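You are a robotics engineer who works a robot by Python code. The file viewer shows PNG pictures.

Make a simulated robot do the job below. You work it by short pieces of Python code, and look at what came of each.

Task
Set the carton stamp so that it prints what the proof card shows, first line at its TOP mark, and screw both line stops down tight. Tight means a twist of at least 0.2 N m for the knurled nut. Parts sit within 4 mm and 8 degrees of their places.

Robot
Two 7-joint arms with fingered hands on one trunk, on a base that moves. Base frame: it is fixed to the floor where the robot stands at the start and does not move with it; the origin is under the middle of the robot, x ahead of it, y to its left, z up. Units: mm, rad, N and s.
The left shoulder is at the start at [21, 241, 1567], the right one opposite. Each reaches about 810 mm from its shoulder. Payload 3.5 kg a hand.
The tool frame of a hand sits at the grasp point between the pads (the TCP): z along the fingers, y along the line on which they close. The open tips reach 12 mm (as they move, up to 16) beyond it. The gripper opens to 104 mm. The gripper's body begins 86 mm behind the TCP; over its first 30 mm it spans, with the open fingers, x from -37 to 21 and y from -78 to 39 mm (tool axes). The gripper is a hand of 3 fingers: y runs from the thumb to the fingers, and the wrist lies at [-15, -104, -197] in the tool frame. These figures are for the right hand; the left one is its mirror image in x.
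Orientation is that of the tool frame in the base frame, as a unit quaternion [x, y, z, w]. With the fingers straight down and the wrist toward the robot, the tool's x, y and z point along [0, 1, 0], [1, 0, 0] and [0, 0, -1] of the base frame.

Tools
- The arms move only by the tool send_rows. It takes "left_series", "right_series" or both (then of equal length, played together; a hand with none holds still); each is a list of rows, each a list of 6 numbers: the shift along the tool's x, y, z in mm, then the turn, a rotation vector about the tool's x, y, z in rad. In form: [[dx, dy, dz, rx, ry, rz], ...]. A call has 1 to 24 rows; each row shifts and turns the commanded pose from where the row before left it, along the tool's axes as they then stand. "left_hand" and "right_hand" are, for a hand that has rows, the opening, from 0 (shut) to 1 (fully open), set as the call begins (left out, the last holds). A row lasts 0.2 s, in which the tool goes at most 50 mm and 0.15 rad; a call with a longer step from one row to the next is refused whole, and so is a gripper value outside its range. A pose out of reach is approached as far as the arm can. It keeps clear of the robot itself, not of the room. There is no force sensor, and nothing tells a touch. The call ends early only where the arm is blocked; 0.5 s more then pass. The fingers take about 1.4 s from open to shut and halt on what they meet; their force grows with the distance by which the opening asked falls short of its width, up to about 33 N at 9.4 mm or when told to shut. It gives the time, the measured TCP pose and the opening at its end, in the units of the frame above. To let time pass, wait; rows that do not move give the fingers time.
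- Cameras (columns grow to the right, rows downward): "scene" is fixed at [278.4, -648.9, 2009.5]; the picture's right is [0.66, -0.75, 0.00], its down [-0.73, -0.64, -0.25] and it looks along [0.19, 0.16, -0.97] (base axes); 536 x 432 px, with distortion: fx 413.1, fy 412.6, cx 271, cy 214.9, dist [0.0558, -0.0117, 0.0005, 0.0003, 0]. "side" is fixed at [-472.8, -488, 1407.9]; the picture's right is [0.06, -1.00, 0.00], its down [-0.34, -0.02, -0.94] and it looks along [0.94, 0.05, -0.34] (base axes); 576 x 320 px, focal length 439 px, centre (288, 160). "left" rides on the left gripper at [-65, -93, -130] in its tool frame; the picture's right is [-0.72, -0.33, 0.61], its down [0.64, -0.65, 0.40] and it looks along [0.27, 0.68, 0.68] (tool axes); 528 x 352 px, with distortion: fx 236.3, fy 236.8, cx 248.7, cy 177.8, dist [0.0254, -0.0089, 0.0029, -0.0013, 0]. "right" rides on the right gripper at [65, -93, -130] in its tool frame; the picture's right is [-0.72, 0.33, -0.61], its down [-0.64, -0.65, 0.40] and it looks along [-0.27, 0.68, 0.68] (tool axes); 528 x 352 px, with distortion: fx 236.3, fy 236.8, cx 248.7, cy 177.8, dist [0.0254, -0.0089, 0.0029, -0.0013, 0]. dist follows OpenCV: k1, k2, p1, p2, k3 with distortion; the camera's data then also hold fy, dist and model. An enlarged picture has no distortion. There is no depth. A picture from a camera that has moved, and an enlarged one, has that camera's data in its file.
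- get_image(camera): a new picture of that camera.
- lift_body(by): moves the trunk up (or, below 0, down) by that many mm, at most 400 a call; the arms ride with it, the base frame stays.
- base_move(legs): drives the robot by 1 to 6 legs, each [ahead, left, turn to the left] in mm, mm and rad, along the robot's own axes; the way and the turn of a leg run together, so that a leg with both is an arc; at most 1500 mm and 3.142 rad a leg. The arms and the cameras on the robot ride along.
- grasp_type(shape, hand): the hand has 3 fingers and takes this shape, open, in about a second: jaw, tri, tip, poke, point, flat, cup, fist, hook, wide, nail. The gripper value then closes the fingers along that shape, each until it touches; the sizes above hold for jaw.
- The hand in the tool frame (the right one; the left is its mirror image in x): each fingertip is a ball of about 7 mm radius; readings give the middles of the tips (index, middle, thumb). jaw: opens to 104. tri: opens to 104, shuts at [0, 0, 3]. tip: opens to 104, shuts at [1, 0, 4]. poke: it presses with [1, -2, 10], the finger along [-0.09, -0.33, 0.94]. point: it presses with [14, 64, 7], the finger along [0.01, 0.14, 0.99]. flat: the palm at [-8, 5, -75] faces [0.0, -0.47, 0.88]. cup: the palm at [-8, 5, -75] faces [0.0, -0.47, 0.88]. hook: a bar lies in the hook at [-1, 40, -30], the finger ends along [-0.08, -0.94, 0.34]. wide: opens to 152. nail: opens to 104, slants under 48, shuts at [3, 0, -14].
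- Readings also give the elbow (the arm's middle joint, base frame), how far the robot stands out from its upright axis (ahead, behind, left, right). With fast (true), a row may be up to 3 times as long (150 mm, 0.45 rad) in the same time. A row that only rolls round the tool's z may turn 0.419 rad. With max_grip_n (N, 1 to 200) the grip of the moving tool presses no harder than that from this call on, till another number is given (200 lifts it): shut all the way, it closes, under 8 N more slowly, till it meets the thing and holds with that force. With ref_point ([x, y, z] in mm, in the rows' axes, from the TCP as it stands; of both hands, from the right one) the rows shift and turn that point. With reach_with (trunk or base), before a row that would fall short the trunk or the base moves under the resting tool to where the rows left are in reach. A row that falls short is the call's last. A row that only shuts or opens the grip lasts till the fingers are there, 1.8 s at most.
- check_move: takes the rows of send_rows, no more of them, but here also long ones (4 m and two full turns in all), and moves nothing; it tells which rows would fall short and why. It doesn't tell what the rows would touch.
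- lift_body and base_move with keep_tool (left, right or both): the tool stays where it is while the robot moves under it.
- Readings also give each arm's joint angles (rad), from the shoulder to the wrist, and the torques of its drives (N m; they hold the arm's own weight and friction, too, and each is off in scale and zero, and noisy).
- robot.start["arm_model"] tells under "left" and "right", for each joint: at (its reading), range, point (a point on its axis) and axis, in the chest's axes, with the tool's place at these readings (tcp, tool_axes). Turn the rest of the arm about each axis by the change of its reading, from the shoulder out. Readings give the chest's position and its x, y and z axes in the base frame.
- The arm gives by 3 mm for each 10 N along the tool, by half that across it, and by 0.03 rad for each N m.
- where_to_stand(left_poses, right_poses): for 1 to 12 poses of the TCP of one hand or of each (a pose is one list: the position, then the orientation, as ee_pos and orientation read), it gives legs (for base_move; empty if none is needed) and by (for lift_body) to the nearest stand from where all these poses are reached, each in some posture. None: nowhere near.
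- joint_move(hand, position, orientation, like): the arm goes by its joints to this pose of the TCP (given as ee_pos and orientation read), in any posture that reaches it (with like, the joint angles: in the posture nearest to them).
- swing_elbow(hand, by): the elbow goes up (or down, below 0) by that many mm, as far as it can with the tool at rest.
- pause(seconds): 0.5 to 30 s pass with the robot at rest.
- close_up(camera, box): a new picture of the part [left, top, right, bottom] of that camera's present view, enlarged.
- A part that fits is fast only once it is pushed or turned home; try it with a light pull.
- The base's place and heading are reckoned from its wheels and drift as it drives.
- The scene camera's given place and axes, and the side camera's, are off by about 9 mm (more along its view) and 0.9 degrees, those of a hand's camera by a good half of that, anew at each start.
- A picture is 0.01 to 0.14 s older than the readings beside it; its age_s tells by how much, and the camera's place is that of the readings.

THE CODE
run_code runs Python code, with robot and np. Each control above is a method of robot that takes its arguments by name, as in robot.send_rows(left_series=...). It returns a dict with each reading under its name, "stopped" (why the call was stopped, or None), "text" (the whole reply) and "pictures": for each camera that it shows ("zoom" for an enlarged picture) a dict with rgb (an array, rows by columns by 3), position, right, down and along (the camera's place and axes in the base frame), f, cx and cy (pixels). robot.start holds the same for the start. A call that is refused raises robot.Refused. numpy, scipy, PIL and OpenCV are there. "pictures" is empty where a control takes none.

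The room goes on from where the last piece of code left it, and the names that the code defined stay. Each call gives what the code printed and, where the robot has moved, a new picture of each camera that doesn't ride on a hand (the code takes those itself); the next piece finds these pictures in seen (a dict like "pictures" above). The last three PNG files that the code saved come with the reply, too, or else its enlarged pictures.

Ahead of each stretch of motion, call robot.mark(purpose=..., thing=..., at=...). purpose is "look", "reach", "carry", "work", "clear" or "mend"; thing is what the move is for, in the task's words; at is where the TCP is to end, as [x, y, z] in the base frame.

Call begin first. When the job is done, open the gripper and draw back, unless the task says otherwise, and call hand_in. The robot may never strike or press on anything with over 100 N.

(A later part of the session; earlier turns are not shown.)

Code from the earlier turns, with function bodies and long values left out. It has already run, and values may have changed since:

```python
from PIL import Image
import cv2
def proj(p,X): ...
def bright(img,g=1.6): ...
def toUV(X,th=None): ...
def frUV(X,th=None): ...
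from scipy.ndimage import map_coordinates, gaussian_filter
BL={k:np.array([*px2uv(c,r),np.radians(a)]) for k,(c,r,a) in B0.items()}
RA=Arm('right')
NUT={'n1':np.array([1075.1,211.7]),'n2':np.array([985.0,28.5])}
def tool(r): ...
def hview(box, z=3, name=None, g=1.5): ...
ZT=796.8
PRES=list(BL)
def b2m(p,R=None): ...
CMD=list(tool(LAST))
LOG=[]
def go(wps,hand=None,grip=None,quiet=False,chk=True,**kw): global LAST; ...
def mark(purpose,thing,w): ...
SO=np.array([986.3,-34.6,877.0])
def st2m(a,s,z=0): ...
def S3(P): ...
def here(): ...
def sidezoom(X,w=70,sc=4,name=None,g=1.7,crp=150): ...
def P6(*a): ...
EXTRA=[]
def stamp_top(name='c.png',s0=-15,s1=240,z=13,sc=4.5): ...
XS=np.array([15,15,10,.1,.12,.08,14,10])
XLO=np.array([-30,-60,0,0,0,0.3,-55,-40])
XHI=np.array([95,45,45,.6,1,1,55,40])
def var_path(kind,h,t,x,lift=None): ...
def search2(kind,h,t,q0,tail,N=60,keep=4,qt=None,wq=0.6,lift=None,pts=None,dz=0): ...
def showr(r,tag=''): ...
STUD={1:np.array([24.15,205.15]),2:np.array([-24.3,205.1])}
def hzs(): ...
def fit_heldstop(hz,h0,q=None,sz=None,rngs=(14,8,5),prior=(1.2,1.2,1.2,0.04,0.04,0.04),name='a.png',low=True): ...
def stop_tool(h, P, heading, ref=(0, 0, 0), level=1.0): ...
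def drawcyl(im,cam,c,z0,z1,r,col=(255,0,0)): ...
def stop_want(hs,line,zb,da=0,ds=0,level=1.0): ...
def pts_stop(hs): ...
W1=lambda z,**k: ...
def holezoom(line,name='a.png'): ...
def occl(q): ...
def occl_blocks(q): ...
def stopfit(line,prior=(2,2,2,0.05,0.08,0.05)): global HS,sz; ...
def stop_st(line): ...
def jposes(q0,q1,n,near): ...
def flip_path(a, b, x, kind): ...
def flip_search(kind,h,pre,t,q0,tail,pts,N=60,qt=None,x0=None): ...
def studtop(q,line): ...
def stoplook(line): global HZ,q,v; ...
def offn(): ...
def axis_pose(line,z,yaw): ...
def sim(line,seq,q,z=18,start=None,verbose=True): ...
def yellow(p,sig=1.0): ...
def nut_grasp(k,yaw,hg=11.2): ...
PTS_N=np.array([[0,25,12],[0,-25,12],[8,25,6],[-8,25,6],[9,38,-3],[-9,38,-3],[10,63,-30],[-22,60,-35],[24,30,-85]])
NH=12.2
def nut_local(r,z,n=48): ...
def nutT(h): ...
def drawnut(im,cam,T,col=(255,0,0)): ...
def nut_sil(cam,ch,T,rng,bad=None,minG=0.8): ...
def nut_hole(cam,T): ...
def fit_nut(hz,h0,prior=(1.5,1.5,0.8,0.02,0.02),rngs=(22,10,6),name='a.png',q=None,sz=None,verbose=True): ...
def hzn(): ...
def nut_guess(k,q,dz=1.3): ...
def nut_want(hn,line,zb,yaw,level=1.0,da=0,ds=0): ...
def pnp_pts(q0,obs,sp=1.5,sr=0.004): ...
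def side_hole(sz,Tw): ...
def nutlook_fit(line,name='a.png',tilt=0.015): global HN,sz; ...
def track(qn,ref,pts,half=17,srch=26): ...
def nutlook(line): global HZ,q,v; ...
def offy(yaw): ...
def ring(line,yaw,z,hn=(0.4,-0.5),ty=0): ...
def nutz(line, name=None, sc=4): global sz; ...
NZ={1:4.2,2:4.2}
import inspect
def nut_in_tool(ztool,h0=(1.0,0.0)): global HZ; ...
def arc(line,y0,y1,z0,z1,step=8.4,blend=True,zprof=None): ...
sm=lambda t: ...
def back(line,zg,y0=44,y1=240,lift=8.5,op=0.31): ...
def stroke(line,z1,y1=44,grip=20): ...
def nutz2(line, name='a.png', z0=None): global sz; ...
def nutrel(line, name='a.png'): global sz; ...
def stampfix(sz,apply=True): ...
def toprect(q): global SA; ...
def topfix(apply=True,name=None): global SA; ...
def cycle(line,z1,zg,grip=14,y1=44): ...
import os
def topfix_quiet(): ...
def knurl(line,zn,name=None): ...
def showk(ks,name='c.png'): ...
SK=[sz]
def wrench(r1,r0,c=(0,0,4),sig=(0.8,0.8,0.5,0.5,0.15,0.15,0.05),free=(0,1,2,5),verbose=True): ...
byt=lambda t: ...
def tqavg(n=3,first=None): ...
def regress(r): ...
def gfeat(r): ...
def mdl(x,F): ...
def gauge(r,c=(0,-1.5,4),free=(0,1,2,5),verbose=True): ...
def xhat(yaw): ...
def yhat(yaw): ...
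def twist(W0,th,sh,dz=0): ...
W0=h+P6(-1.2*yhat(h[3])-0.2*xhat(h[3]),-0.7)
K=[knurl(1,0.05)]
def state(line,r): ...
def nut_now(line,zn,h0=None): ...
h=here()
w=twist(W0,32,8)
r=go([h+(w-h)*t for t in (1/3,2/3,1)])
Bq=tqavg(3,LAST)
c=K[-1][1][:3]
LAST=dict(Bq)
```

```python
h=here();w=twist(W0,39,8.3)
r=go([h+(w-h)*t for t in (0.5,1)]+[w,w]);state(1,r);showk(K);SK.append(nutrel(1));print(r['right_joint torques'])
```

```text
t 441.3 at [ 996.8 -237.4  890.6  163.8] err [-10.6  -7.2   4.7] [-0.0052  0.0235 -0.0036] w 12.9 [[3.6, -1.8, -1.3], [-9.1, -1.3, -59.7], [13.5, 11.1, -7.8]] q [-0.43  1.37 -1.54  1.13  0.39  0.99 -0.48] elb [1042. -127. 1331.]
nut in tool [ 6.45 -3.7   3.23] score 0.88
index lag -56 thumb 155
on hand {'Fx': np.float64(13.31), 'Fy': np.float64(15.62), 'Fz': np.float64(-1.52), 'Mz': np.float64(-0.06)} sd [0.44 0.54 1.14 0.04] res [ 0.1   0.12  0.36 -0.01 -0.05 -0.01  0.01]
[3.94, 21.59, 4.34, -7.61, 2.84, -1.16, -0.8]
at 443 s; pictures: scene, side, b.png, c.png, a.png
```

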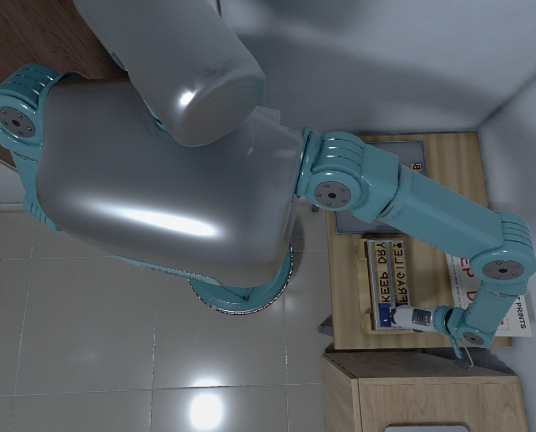

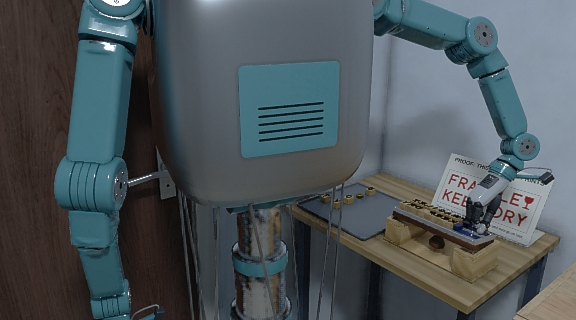

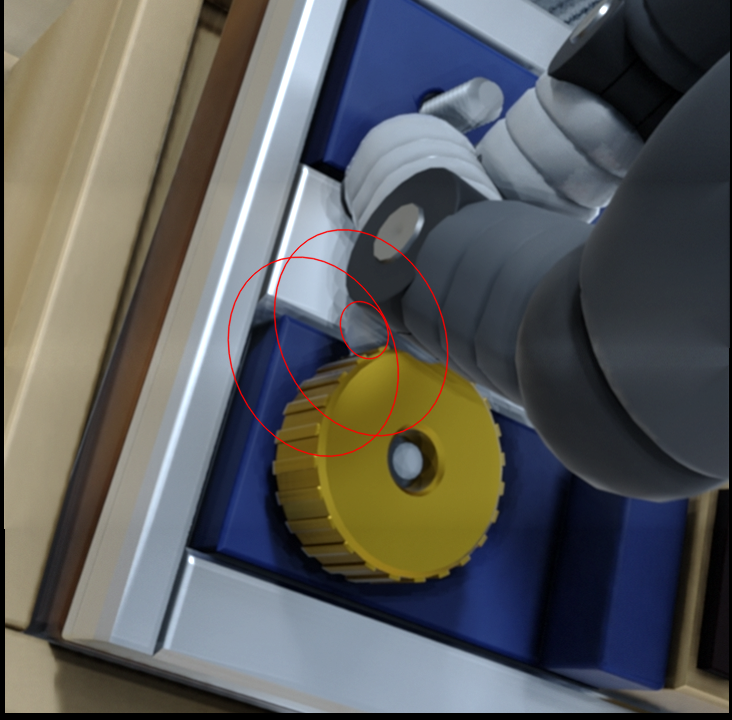

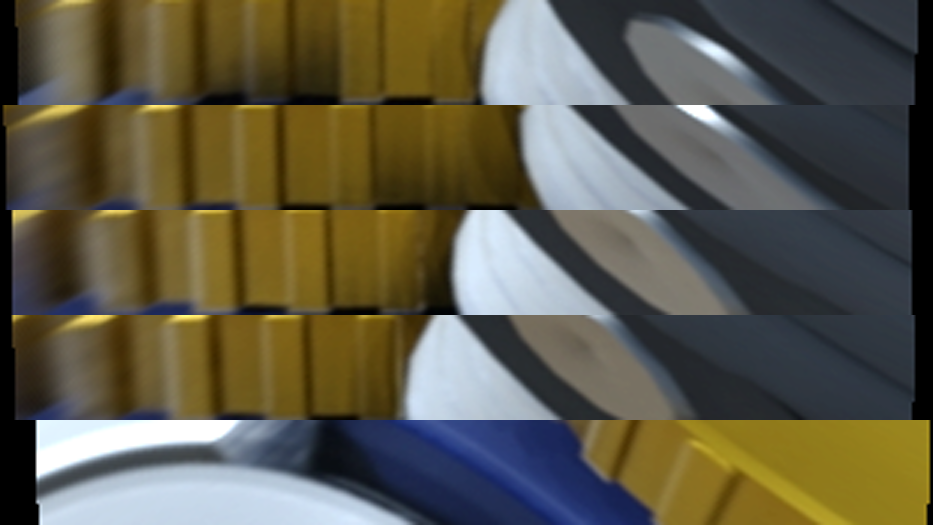

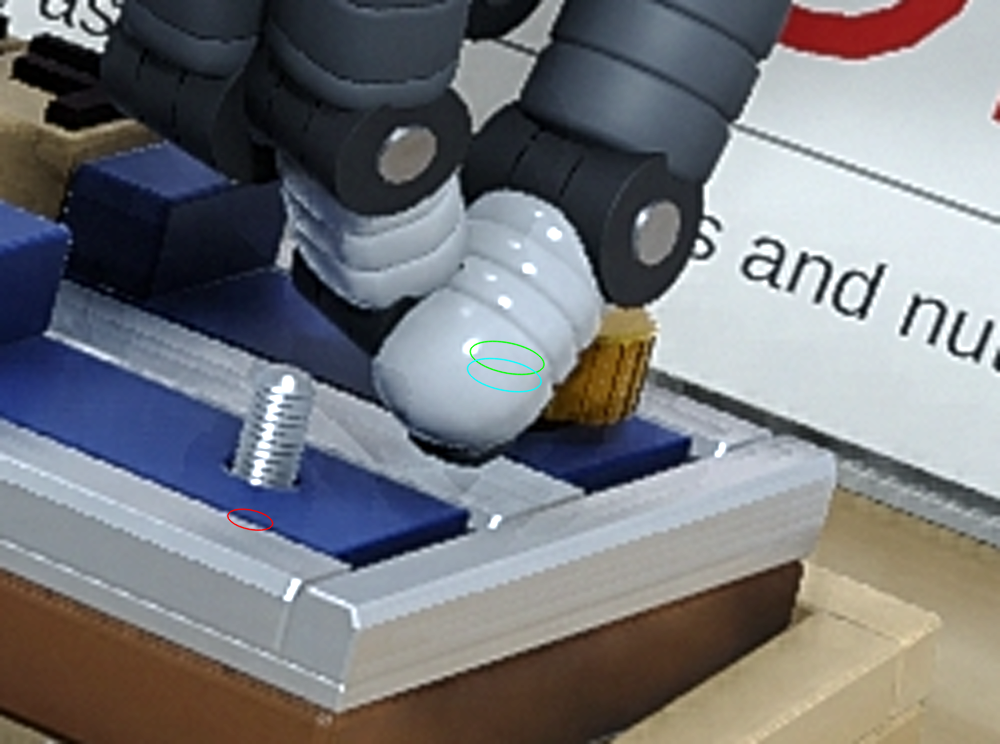

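```python
q2=sidezoom(S3([0,120,-15]),w=150,sc=2,crp=280,g=1.7,name='a.png')
q_=stamp_top('c.png',z=20)
q3=hview([60,20,440,352],z=3,name='b.png')
print(here(),b2m(*tool(LAST)))
```

```text
[1007.39812854 -230.1594636   885.9         164.            0.            0.        ] [ 996.79379136 -237.37603833  890.58412736  163.7866903 ]
at 447 s; pictures: a.png, c.png, b.png
```

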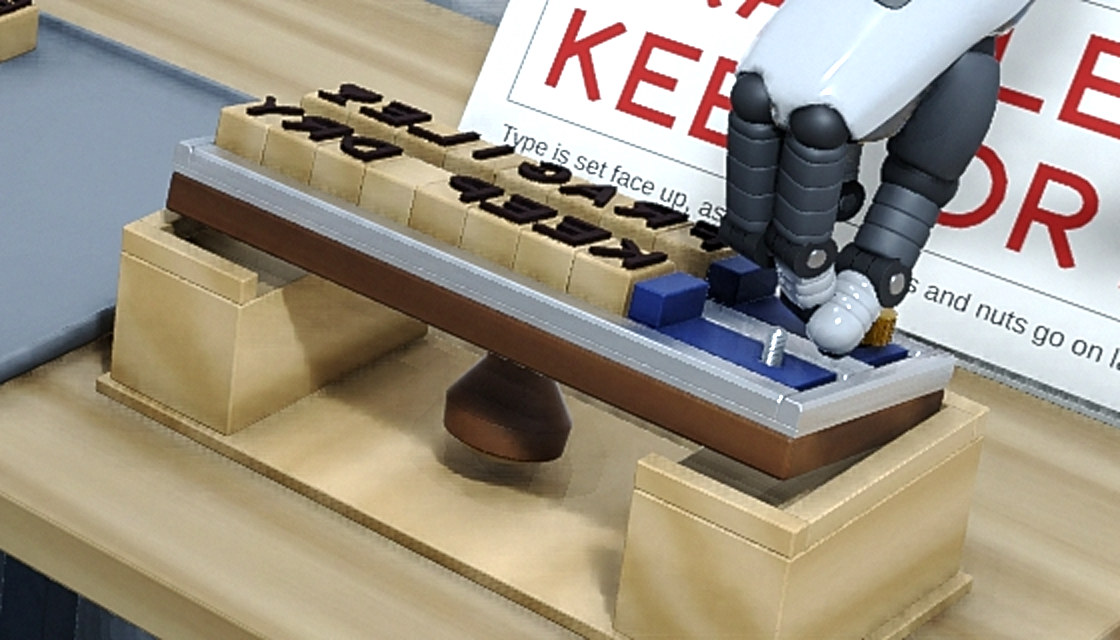

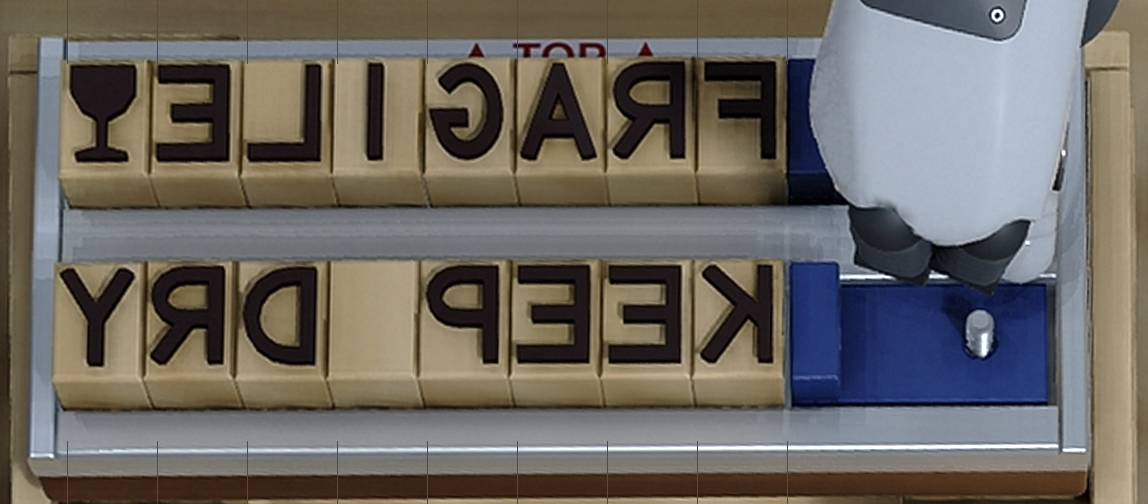

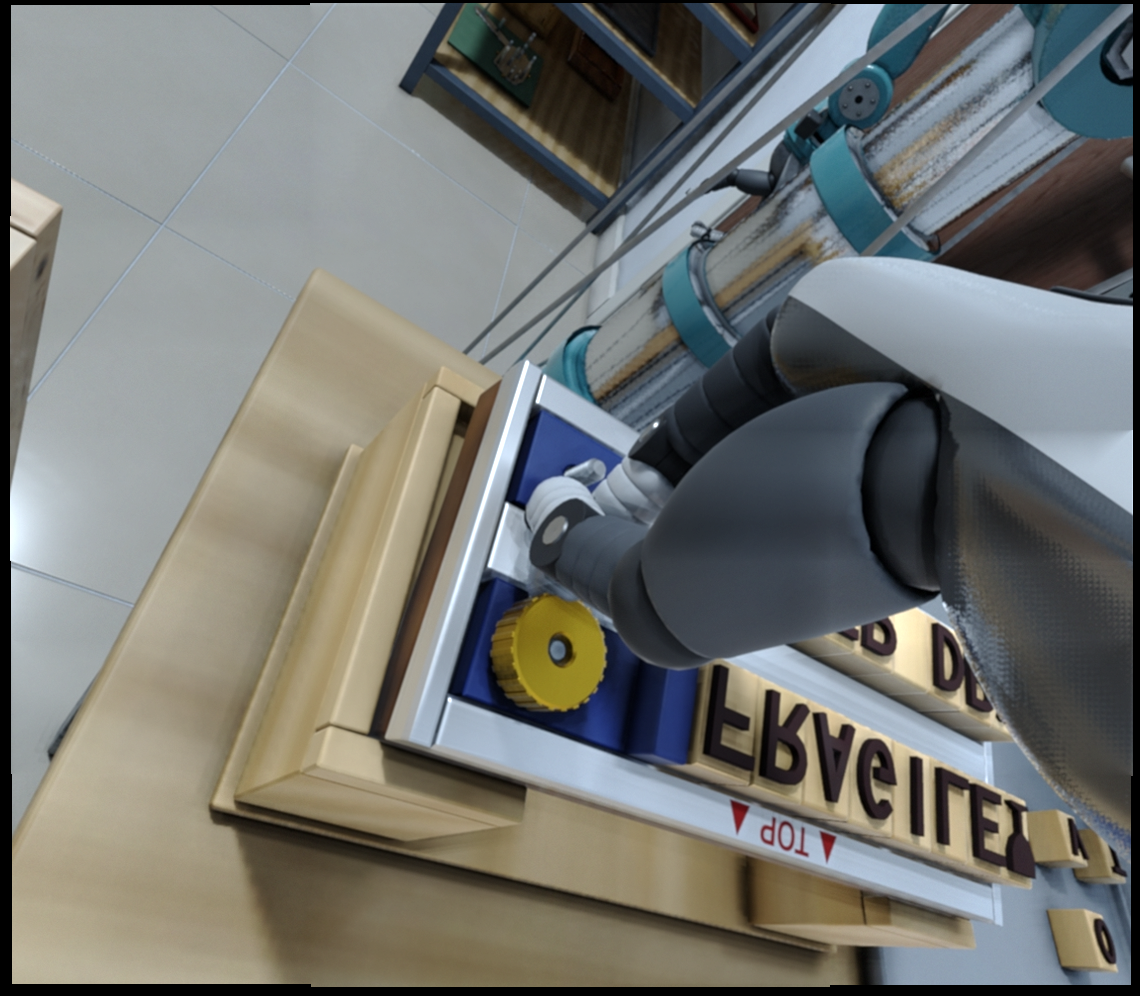

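```python
h=here();w=h+P6(-9,-4,-4.5)
mark('mend','carton stamp',w)
r=go([h+(w-h)*t for t in np.arange(1,9)/8]);gauge(r)
q2=sidezoom(S3([0,120,-15]),w=150,sc=2,crp=280,g=1.7,name='a.png')
sz=nutrel(1,'b.png')
```

```text
t 449.1 at [ 991.  -238.4  884.6  163.4] err [-7.4 -4.3  3.2] [-0.0074  0.0156 -0.0099] w 9.7 [[3.6, -1.8, -1.3], [-9.1, -1.3, -59.7], [13.2, 11.7, -7.7]] q [-0.44  1.35 -1.54  1.13  0.4   0.97 -0.49] elb [1041. -129. 1329.]
on hand {'Fx': np.float64(6.64), 'Fy': np.float64(12.87), 'Fz': np.float64(-0.0), 'Mz': np.float64(0.08)} sd [0.43 0.55 1.15 0.04] res [ 0.38  0.54  0.01  0.68 -0.03 -0.06  0.01]
at 450 s; pictures: scene, side, a.png, b.png
```

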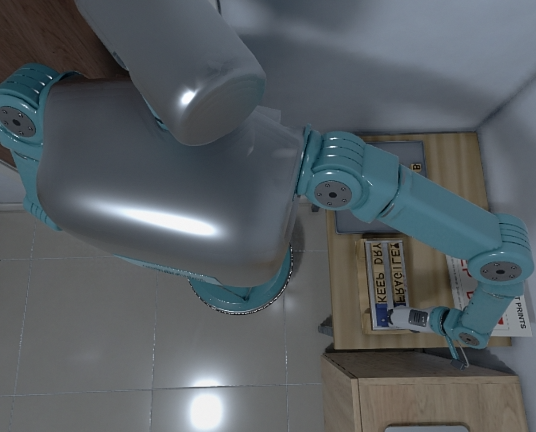

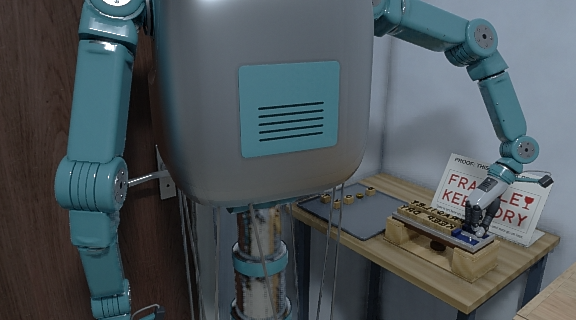

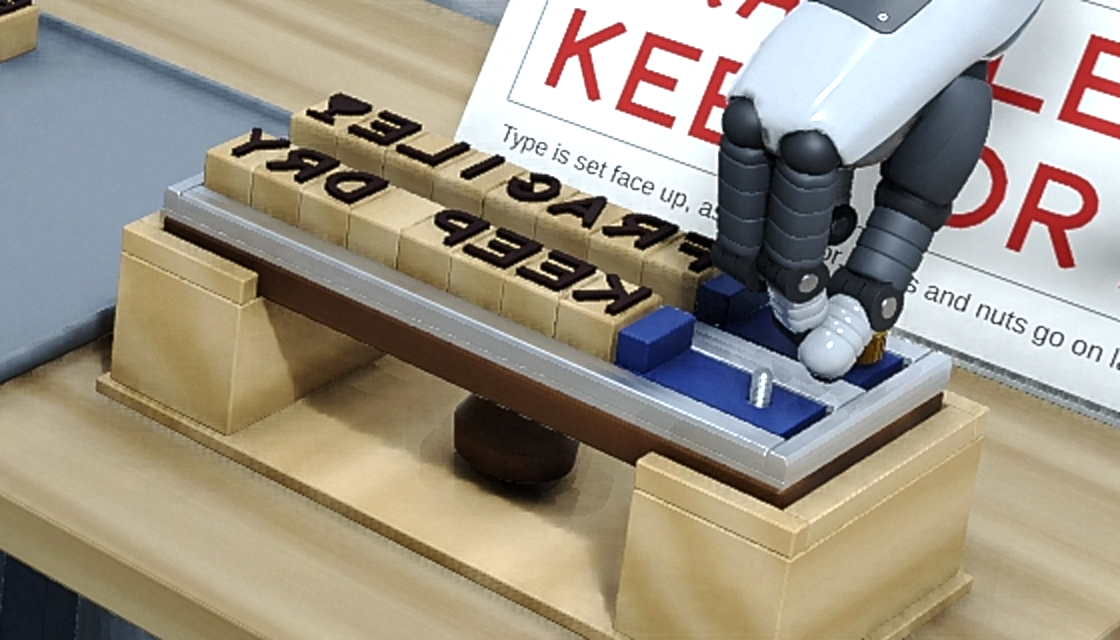

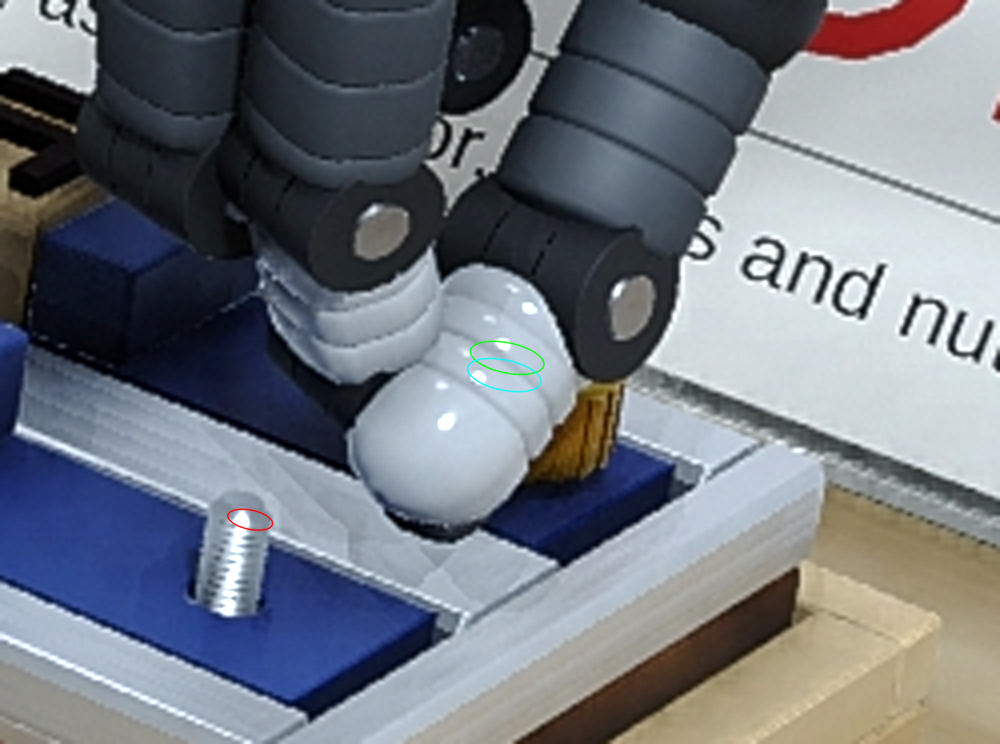

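```python
h=here();w=h+P6(-9,-2.3,1.0);w2=w+P6(-1,0,36)
mark('clear','knurled nut',w2)
r=go([h+(w-h)*t for t in np.arange(1,5)/4]+[w+(w2-w)*t for t in (0.15,0.55,1)]);gauge(r)
q_=topfix(True,'c.png');os.remove('/tmp/t.png')
q2=sidezoom(S3([0,120,-15]),w=150,sc=2,crp=280,g=1.7,name='a.png')
print(nutz(1));sz=nutrel(1,'b.png')
```

```text
t 451.7 at [ 990.4 -240.4  921.1  163.8] err [ 2.1 -3.9  2.7] [-0.0052  0.0029 -0.0036] w 0.1 [[1.5, 6.6, 2.5], [-9.2, -3.6, -50.0], [0.2, -2.4, 1.3]] q [-0.5   1.48 -1.54  1.32  0.48  0.93 -0.6 ] elb [1055. -118. 1362.]
on hand {'Fx': np.float64(-0.19), 'Fy': np.float64(-0.35), 'Fz': np.float64(0.63), 'Mz': np.float64(-0.0)} sd [0.45 0.57 1.18 0.04] res [ 0.03  0.26  0.05  0.38 -0.   -0.03  0.  ]
n 14 da,ds at origin [ 0.39 -0.02] rot deg -0.24 at studs da -0.48 ds -0.02 rms 0.25
nut z 1.30 side offset px -10.1 hole r 3.8
1.302948373806759
at 452 s; pictures: scene, side, c.png, a.png, b.png
```

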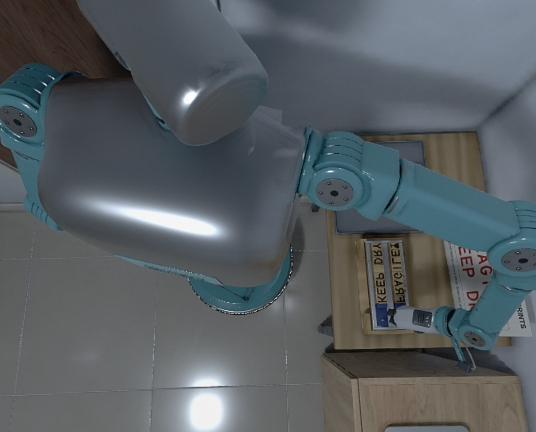

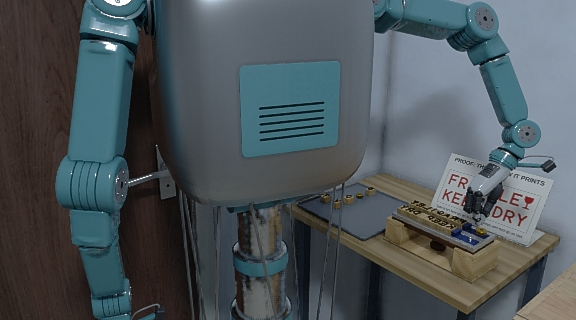

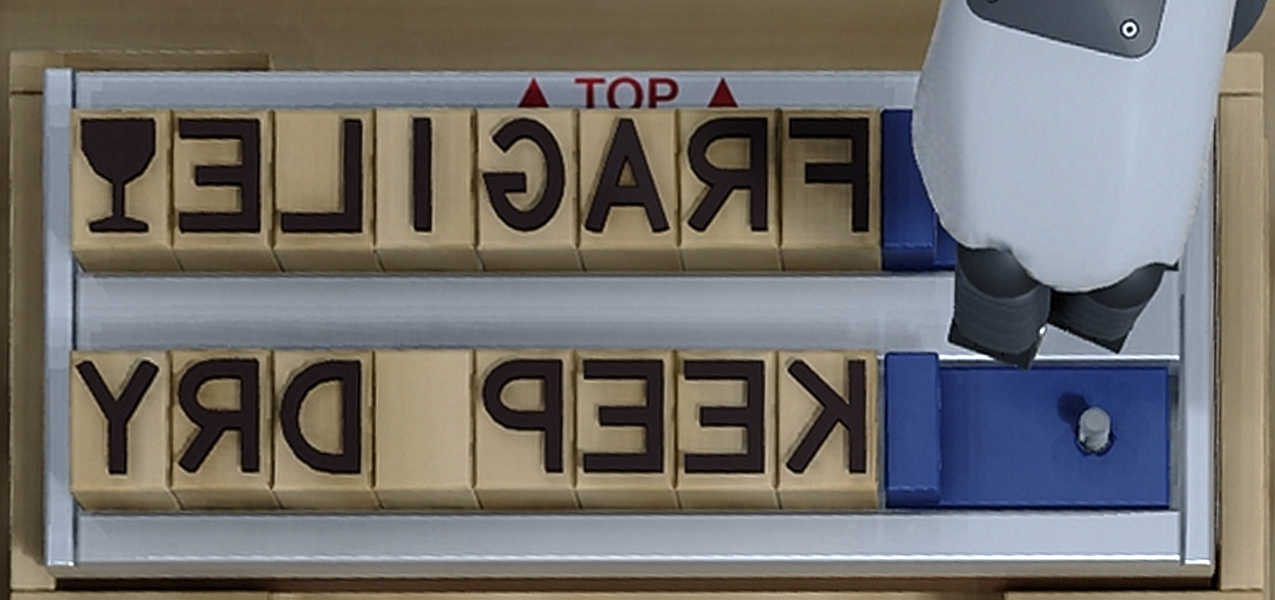

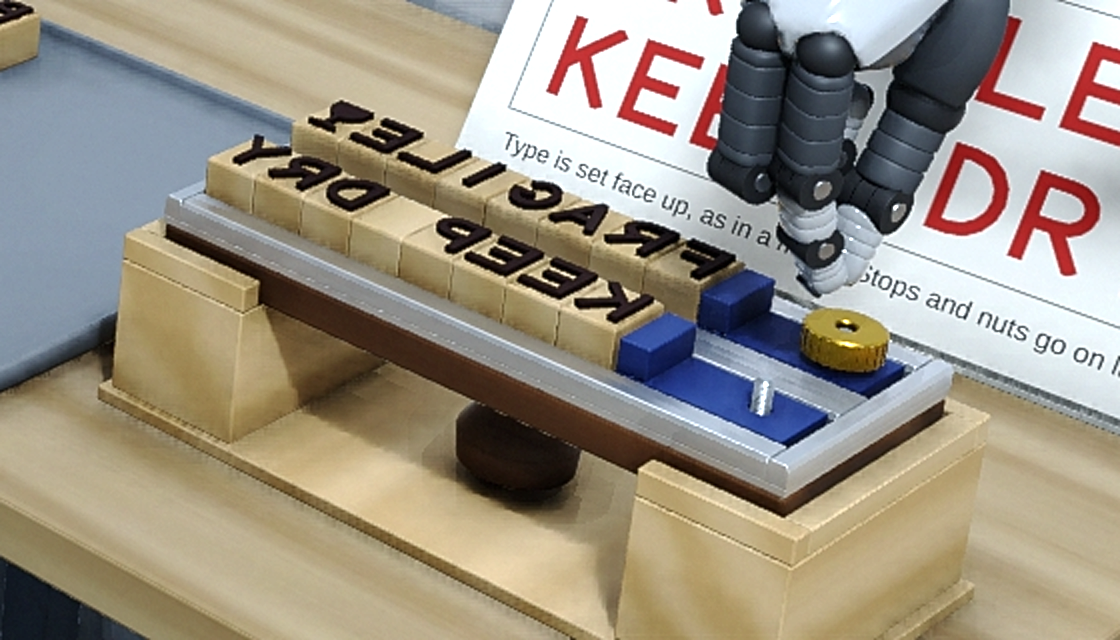

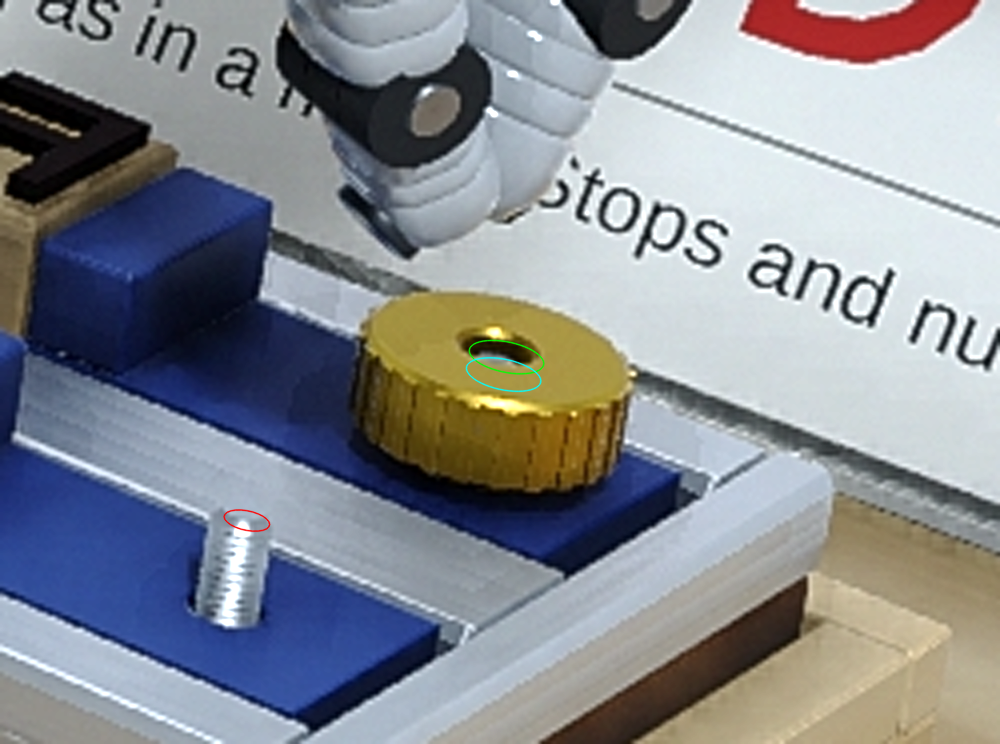

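```python
def warp_to(src,dst):
    H_,W_=np.asarray(dst['rgb']).shape[:2];x,y=np.meshgrid(np.arange(W_),np.arange(H_))
    d=((x-dst['cx'])/dst['f'])[...,None]*np.array(dst['right'])+((y-dst['cy'])/dst['f'])[...,None]*np.array(dst['down'])+np.array(dst['along'])
    uv=proj(src,np.array(src['position'])+1000*d.reshape(-1,3)).reshape(H_,W_,2).astype(np.float32)
    return cv2.remap(np.asarray(src['rgb']),uv[...,0],uv[...,1],cv2.INTER_CUBIC)
print(len(SK))
now=sz;old=SK[3]
a=warp_to(old,now);b=np.asarray(now['rgb'])
def tm(a,b,p,h=30,s=25):
    ga=np.log(8+a.astype(np.float32).mean(2));gb=np.log(8+b.astype(np.float32).mean(2));x,y=p
    m=cv2.matchTemplate(gb[y-h-s:y+h+s+1,x-h-s:x+h+s+1],ga[y-h:y+h+1,x-h:x+h+1],cv2.TM_CCOEFF_NORMED);i,j=np.unravel_index(m.argmax(),m.shape);return j-s,i-s,round(float(m.max()),2)
for nm,p in dict(up1=(185,180),stop1end=(675,478),stop2end=(435,630),wallcorner=(805,470),studbase=(228,620),hole=(497,350),nutright=(605,390),nutbottom=(560,490),F=(120,125)).items(): print(nm,tm(a,b,p))
Image.fromarray(np.hstack([bright(a,1.6)[100:700,150:880],bright(b,1.6)[100:700,150:880]])).save('a.png')
q3=hview([110,150,330,330],z=5,name='b.png')
```

```text
10
up1 (np.int64(-20), np.int64(3), 0.15)
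stop1end (np.int64(1), np.int64(-1), 0.99)
stop2end (np.int64(3), np.int64(0), 0.97)
wallcorner (np.int64(-13), np.int64(-5), 0.94)
studbase (np.int64(2), np.int64(1), 0.96)
hole (np.int64(1), np.int64(-2), 0.95)
nutright (np.int64(-1), np.int64(0), 0.67)
nutbottom (np.int64(-2), np.int64(-1), 0.97)
F (np.int64(14), np.int64(6), 0.98)
at 452 s; pictures: a.png, b.png
```

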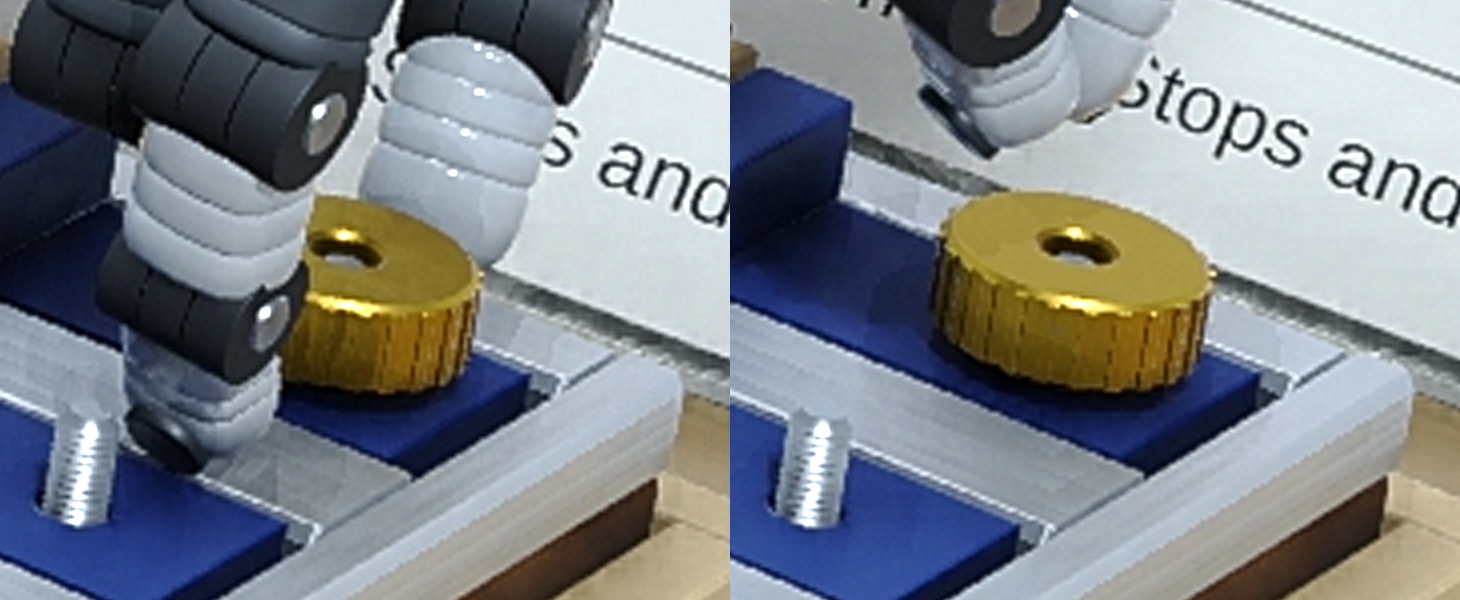

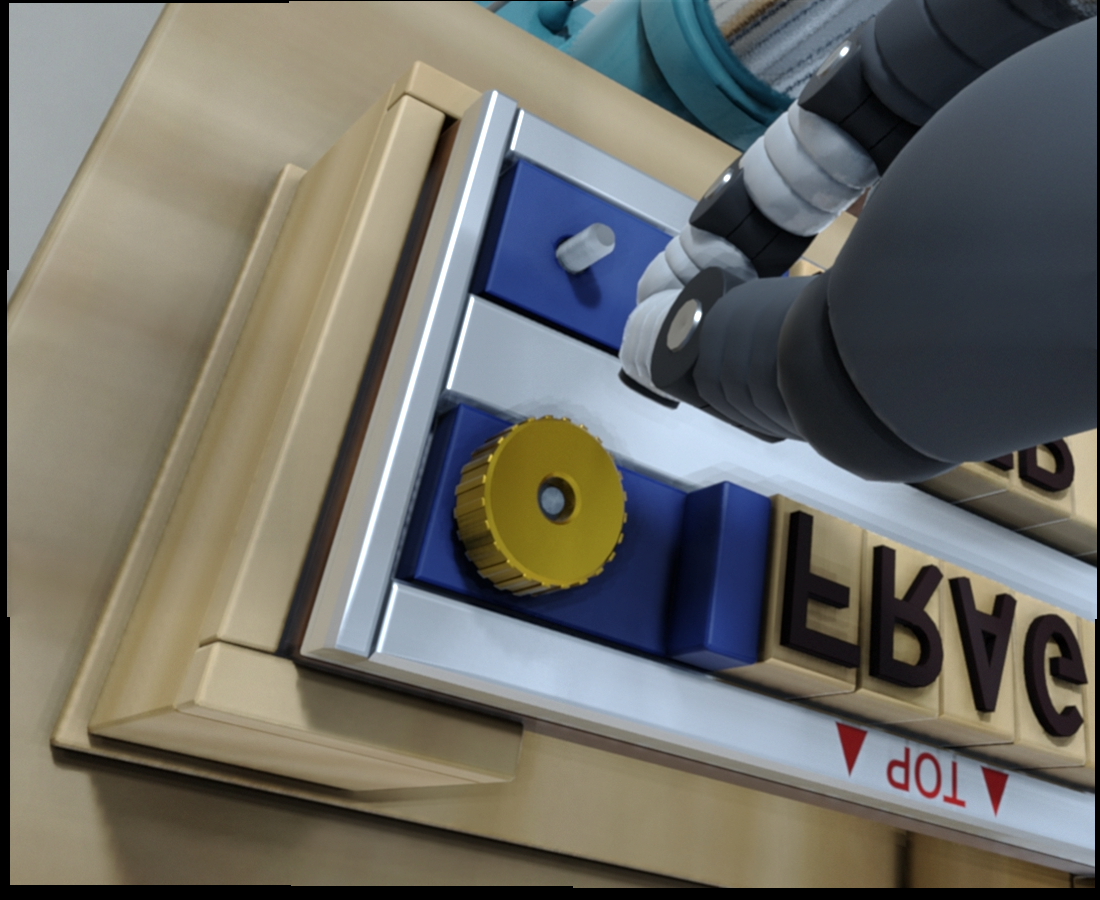

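```python
ref=now;b=np.asarray(ref['rgb']);rows=[];ts=[421.8,424.6,425.4,427,431.9,432.8,434.9,437.9,438.8,441.3,452]
c0=proj(ref,S3([*STUD[1],NH]))[0];dxy=np.array([498,349])-c0
a=np.radians(np.arange(190,300,0.25));zs=np.arange(3,11.5,0.2);A,Z=np.meshgrid(a,zs)
P=st2m(*STUD[1],0)+np.c_[12.5*np.cos(A.ravel()),12.5*np.sin(A.ravel()),Z.ravel()];uv0=proj(ref,frUV(P))+dxy
for t,s_ in zip(ts,SK+[now]):
    if t in (441.3,): continue
    w=warp_to(s_,ref);m1=tm(b,w,(675,478));m2=tm(b,w,(590,480),h=22,s=22);print(t,m1,m2)
    uv=uv0+np.array(m1[:2],float)
    im=np.stack([map_coordinates(w[...,c].astype(float),[uv[:,1],uv[:,0]],order=1).reshape(A.shape) for c in range(3)],-1)[::-1]
    im=cv2.resize(bright(im.astype(np.uint8),2.0),None,fx=2.5,fy=1.8);cv2.putText(im,str(t),(5,30),0,0.8,(255,0,0),2);rows.append(im)
Image.fromarray(np.vstack(rows)).save('a.png')
```

```text
421.8 (np.int64(13), np.int64(5), 0.99) (np.int64(0), np.int64(-22), 0.6)
424.6 (np.int64(-1), np.int64(1), 0.99) (np.int64(3), np.int64(1), 0.84)
425.4 (np.int64(-1), np.int64(1), 0.99) (np.int64(1), np.int64(2), 0.93)
427 (np.int64(-1), np.int64(1), 0.99) (np.int64(1), np.int64(2), 0.95)
431.9 (np.int64(0), np.int64(0), 0.98) (np.int64(1), np.int64(1), 0.96)
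432.8 (np.int64(6), np.int64(9), 0.99) (np.int64(2), np.int64(12), 0.94)
434.9 (np.int64(6), np.int64(9), 0.99) (np.int64(4), np.int64(11), 0.78)
437.9 (np.int64(-7), np.int64(4), 0.98) (np.int64(-11), np.int64(7), 0.88)
438.8 (np.int64(-7), np.int64(4), 0.98) (np.int64(-4), np.int64(5), 0.9)
452 (np.int64(0), np.int64(0), 1.0) (np.int64(0), np.int64(0), 1.0)
at 452 s; pictures: a.png
```

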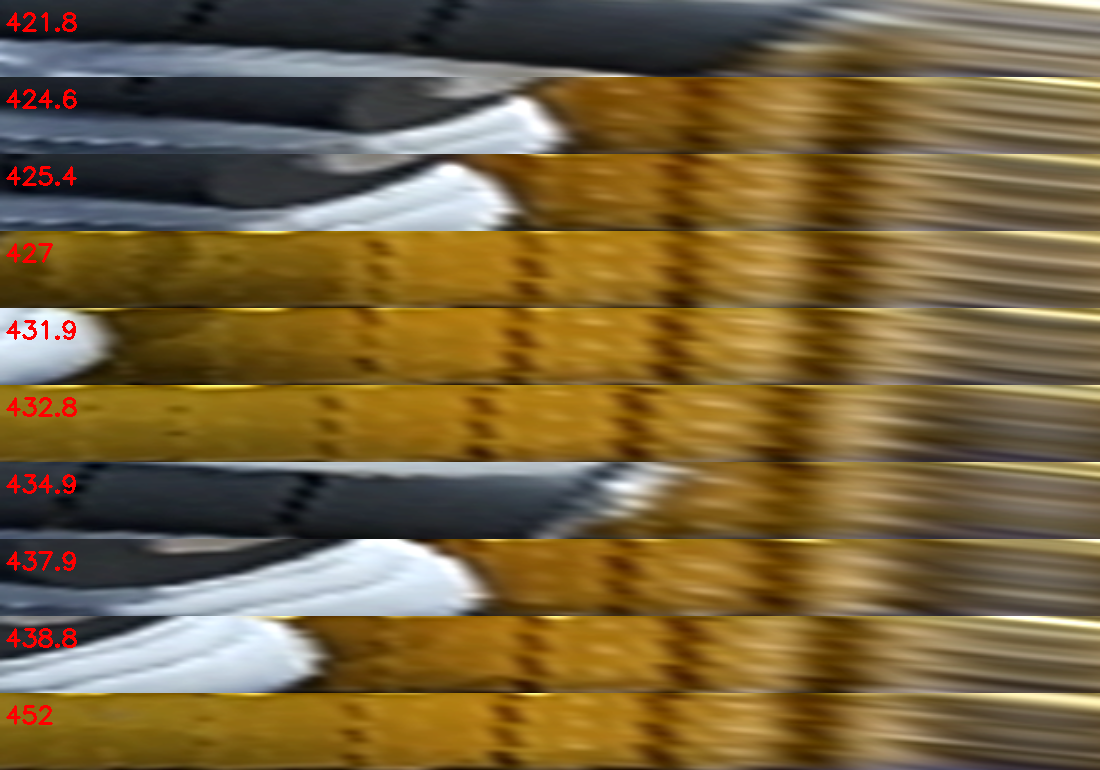

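```python
print(NUT,PRES,{k:np.round(BL[k],1) for k in PRES},EXTRA)
for l in LOG:
    if 295<l[3]['clock']<318: print(l[3]['clock'],np.round(l[0],1),toUV(l[1]).round(1),l[3]['right_grip_width'],np.round(l[3]['right_joint angles'],2))
```

```text
{'n1': array([1075.1,  211.7])} ['B', 'O', 'T', 'V'] {'B': array([1123.2,  206.3,   -0. ]), 'O': array([1016.6,  207. ,   -0. ]), 'T': array([963.8, 259.7,   0. ]), 'V': array([963.4, 207.4,  -0. ])} [(np.float64(1009.0488416549587), np.float64(-202.98806431382724), np.float64(-0.008028514559173916), 14, 5, np.float64(887.3)), (np.float64(960.8503950614239), np.float64(-202.6010940692661), np.float64(-0.008028514559173916), 14, 5, np.float64(887.3))]
295.7 [1087.5   84.7  815.2    6.5    0.     0. ] [ 0.9 -2.3 -1.8] 21.1 [-0.53  0.49  0.12  1.59 -0.19 -0.91  1.5 ]
301.0 [ 958.3 -198.4  909.8  178.8   -0.3    1.9] [ 0.5 -1.2 -1.4] 20.3 [-0.47  1.56 -1.37  1.57  0.09  0.61 -0.42]
301.9 [ 955.5 -196.4  904.3  181.1   -1.4    1.6] [ 0.2 -1.1  0.2] 20.3 [-0.46  1.55 -1.36  1.57  0.03  0.61 -0.39]
302.7 [ 957.2 -197.   900.9  181.1   -1.6    1.4] [ 1.5 -1.   0.2] 20.3 [-0.45  1.54 -1.36  1.55  0.02  0.62 -0.39]
303.9 [ 957.2 -197.   890.4  181.1   -1.6    1.4] [ 1.3 -1.2 -0.2] 20.4 [-0.44  1.5  -1.36  1.5  -0.01  0.63 -0.36]
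304.9 [ 957.3 -196.8  886.8  181.1   -1.6   -0.6] [ 1.5 -1.4  3.6] 20.7 [-0.46  1.48 -1.35  1.48  0.05  0.66 -0.44]
305.7 [ 957.3 -195.3  887.7  181.1   -1.    -0.6] [ 0.5 -2.   1. ] 20.7 [-0.46  1.49 -1.35  1.49  0.05  0.64 -0.45]
306.2 [ 957.3 -195.8  885.9  181.1   -1.    -1.4] [ 0.5 -1.6  2.6] 21.0 [-0.47  1.49 -1.35  1.49  0.07  0.64 -0.46]
307.7 [ 957.3 -195.8  885.9  181.1   -1.    -1.4] [ 0.4 -1.4  2.3] 36.5 [-0.47  1.49 -1.35  1.49  0.07  0.64 -0.47]
310.2 [981.5  28.8 834.  180.    0.    0. ] [ 1.9 -2.3 -1.3] 32.8 [-0.06  1.24 -0.99  1.36 -0.94  0.84  0.67]
311.5 [980.2  33.1 804.7 180.    0.    0. ] [ 0.6 -2.2  4.9] 33.8 [-0.02  1.14 -1.    1.23 -0.96  0.88  0.65]
312.4 [983.1  31.1 810.6 180.    0.    0. ] [ 3.5 -2.2 -1.4] 32.9 [-0.03  1.15 -1.    1.23 -0.96  0.88  0.64]
313.7 [983.1  30.6 809.7 180.    0.    0. ] [ 2.4 -0.4 -1.5] 20.6 [-0.02  1.14 -1.    1.22 -0.96  0.88  0.64]
314.8 [983.1  35.6 845.7 180.    0.    0. ] [ 2.7 -1.  -2.2] 16.8 [-0.05  1.27 -0.99  1.4  -0.94  0.84  0.71]
317.7 [1004.3 -238.9  904.2  272.     0.     0. ] [-1.8 -3.1 -0. ] 16.8 [-0.33  1.55 -1.45  1.88 -2.45  0.65  0.67]
at 452 s; pictures: none, as the robot has not moved
```

```python
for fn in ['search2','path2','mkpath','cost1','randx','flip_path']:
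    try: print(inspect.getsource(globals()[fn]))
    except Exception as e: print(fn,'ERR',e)
print(XLO,XHI,XS)
q2=sidezoom(frUV([1075,205,ZT+8]),w=100,sc=3,crp=190,g=1.7);im=q2['rgb'].copy();drawcyl(im,q2,NUT['n1'],ZT+2,ZT+NH,12.6);Image.fromarray(im).save('a.png')
print(np.round(LAST['right_joint angles'],2),RA.lim.round(2))
```

```text
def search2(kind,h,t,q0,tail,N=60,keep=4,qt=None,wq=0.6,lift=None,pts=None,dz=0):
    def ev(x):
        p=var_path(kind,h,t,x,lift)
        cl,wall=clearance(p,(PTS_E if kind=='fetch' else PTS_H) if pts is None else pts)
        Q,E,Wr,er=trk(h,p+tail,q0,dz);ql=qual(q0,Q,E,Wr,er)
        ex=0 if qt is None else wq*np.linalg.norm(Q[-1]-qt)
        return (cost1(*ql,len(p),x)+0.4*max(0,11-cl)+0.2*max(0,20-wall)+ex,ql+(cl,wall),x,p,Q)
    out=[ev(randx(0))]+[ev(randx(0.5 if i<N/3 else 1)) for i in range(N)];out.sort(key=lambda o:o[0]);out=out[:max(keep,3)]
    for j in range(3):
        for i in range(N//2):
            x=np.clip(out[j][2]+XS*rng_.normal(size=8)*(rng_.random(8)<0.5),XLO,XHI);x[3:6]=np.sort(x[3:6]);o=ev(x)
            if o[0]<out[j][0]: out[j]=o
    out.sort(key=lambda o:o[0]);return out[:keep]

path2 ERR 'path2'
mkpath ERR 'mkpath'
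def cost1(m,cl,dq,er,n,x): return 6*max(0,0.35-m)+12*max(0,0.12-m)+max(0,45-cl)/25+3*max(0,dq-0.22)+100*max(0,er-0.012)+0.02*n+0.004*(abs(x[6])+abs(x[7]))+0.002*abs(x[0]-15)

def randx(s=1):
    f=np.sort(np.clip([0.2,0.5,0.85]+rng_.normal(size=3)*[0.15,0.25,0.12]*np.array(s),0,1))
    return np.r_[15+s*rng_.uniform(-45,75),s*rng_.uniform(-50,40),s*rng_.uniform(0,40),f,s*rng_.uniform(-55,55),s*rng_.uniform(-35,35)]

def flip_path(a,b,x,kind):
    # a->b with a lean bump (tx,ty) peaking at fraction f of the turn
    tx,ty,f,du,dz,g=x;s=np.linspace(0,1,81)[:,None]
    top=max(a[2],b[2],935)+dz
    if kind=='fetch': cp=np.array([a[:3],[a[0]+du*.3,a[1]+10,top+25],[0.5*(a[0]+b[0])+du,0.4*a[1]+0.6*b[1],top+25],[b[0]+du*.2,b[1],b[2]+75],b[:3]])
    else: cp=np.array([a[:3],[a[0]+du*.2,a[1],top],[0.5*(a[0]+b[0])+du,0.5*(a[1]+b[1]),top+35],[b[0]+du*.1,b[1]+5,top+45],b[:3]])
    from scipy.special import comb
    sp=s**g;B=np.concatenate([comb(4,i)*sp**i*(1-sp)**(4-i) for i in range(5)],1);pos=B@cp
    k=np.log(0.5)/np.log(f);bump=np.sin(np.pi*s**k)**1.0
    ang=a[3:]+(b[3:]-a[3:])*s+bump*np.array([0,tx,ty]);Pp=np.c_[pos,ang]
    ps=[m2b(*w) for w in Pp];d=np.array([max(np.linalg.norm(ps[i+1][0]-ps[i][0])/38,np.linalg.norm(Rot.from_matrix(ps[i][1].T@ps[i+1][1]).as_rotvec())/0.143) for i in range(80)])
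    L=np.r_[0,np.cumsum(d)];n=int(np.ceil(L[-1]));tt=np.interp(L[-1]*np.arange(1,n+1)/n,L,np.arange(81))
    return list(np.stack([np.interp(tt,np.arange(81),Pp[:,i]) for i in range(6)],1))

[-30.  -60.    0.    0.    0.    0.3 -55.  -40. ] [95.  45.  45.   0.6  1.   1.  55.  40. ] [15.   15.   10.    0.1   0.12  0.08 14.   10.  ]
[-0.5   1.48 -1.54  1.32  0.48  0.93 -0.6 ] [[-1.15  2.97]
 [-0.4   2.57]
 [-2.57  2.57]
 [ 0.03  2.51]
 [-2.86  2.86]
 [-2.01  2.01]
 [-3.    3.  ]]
at 452 s; pictures: a.png
```

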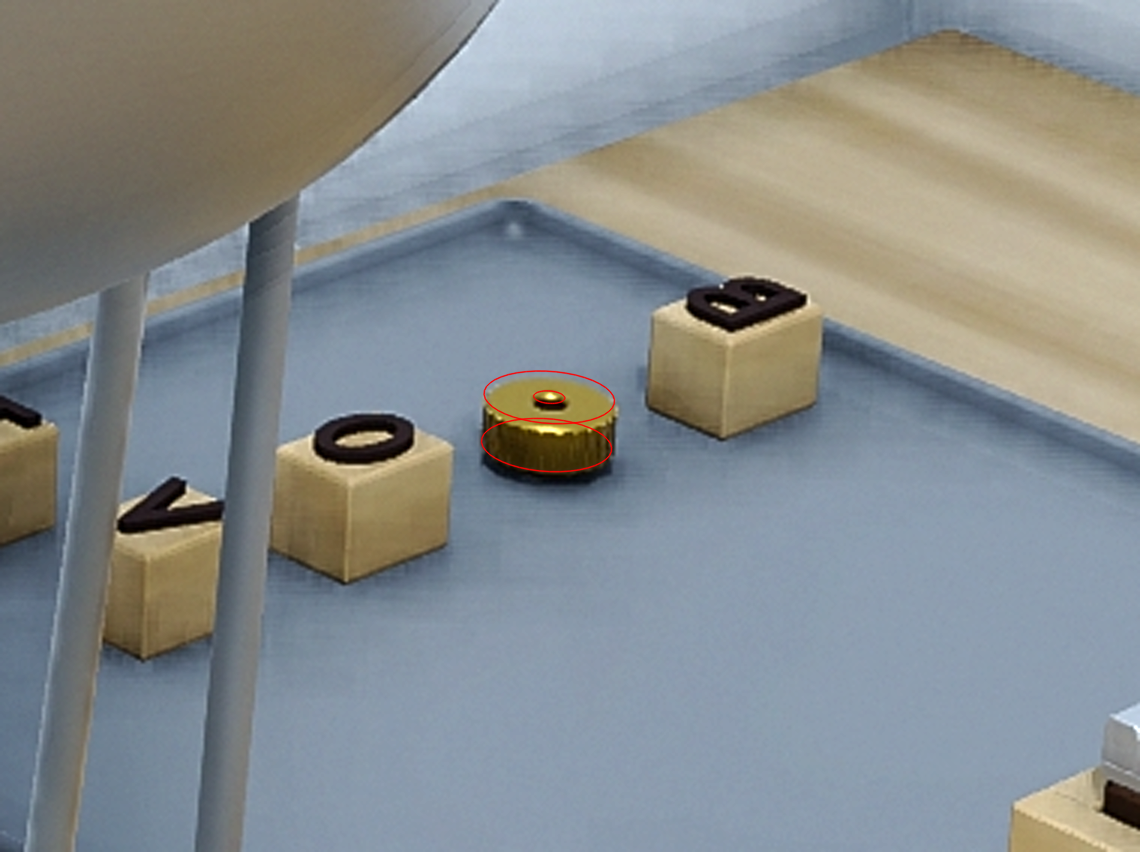

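```python
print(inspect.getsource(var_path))
import time;t0=time.time()
EXTRA.append((*st2m(*STUD[1],0)[:2],0,12.7,12.7,SO[2]+12.2))
h=here();q0=np.array(LAST['right_joint angles']);FR={}
for yw in (95,110,125):
    t=P6(NUT['n1'],ZT+40,yw)-P6(2,-2);tail=[t-P6(0,0,13),t-P6(0,0,27)]
    FR[yw]=search2('fetch',h,t,q0,tail,N=40,keep=2,pts=PTS_N,lift=h+P6(0,3,8))
    for r_ in FR[yw]: showr(r_,yw)
print(time.time()-t0)
```

```text
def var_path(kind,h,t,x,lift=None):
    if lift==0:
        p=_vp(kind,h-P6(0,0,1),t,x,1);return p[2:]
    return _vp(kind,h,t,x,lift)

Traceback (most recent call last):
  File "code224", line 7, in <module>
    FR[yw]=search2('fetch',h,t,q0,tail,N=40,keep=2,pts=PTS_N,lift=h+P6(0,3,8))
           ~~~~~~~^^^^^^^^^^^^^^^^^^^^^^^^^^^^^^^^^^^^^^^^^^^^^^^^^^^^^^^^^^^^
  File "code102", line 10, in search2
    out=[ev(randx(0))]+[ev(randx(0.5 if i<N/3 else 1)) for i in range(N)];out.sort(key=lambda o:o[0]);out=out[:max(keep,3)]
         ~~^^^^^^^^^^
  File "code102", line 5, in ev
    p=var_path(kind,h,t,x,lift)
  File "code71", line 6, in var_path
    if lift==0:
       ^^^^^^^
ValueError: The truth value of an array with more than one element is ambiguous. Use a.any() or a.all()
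at 452 s; pictures: none, as the robot has not moved
```

```python
t0=time.time()
for yw in (95,110,125):
    t=P6(NUT['n1'],ZT+40,yw)-P6(2,-2);tail=[t-P6(0,0,13),t-P6(0,0,27)]
    FR[yw]=search2('fetch',h,t,q0,tail,N=40,keep=2,pts=PTS_N,lift=0)
    for r_ in FR[yw]: showr(r_,yw)
print(time.time()-t0)
```

```text
95 0.29 [  0.9  186.38   0.22   0.    29.25  84.4 ] 13 [27.8  0.   0.   0.1  0.4  0.8  0.   0. ] [ 0.23  1.05 -1.12  1.1  -0.15  0.21  1.21]
95 0.31 [  0.89 187.58   0.21   0.    40.82  83.85] 14 [ 17.4 -48.   21.3   0.2   0.6   0.9  -6.4   0.3] [ 0.28  1.07 -1.23  1.1   0.06  0.21  1.05]
110 0.29 [  0.84 179.52   0.22   0.    28.76  82.95] 13 [27.6  0.   0.   0.2  0.4  0.9  0.   0. ] [ 0.26  1.   -1.07  0.94 -0.45  0.48  1.25]
110 0.29 [  0.84 179.71   0.22   0.    32.64  83.04] 13 [ 21.8 -22.1   8.    0.1   0.4   1.   -0.8   0.4] [ 0.27  1.   -1.09  0.94 -0.43  0.48  1.24]
125 0.26 [  0.64 167.22   0.21   0.    28.28  84.23] 13 [15.  -3.   0.   0.   0.4  0.9  0.   0. ] [ 0.32  0.91 -0.98  0.74 -0.68  0.76  1.15]
125 0.31 [  0.64 168.15   0.19   0.    38.06  82.01] 14 [ 14.7 -32.8  16.7   0.2   0.5   0.9  -6.3   0.8] [ 0.34  0.92 -1.04  0.74 -0.62  0.76  1.13]
8.667770862579346
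at 452 s; pictures: none, as the robot has not moved
```

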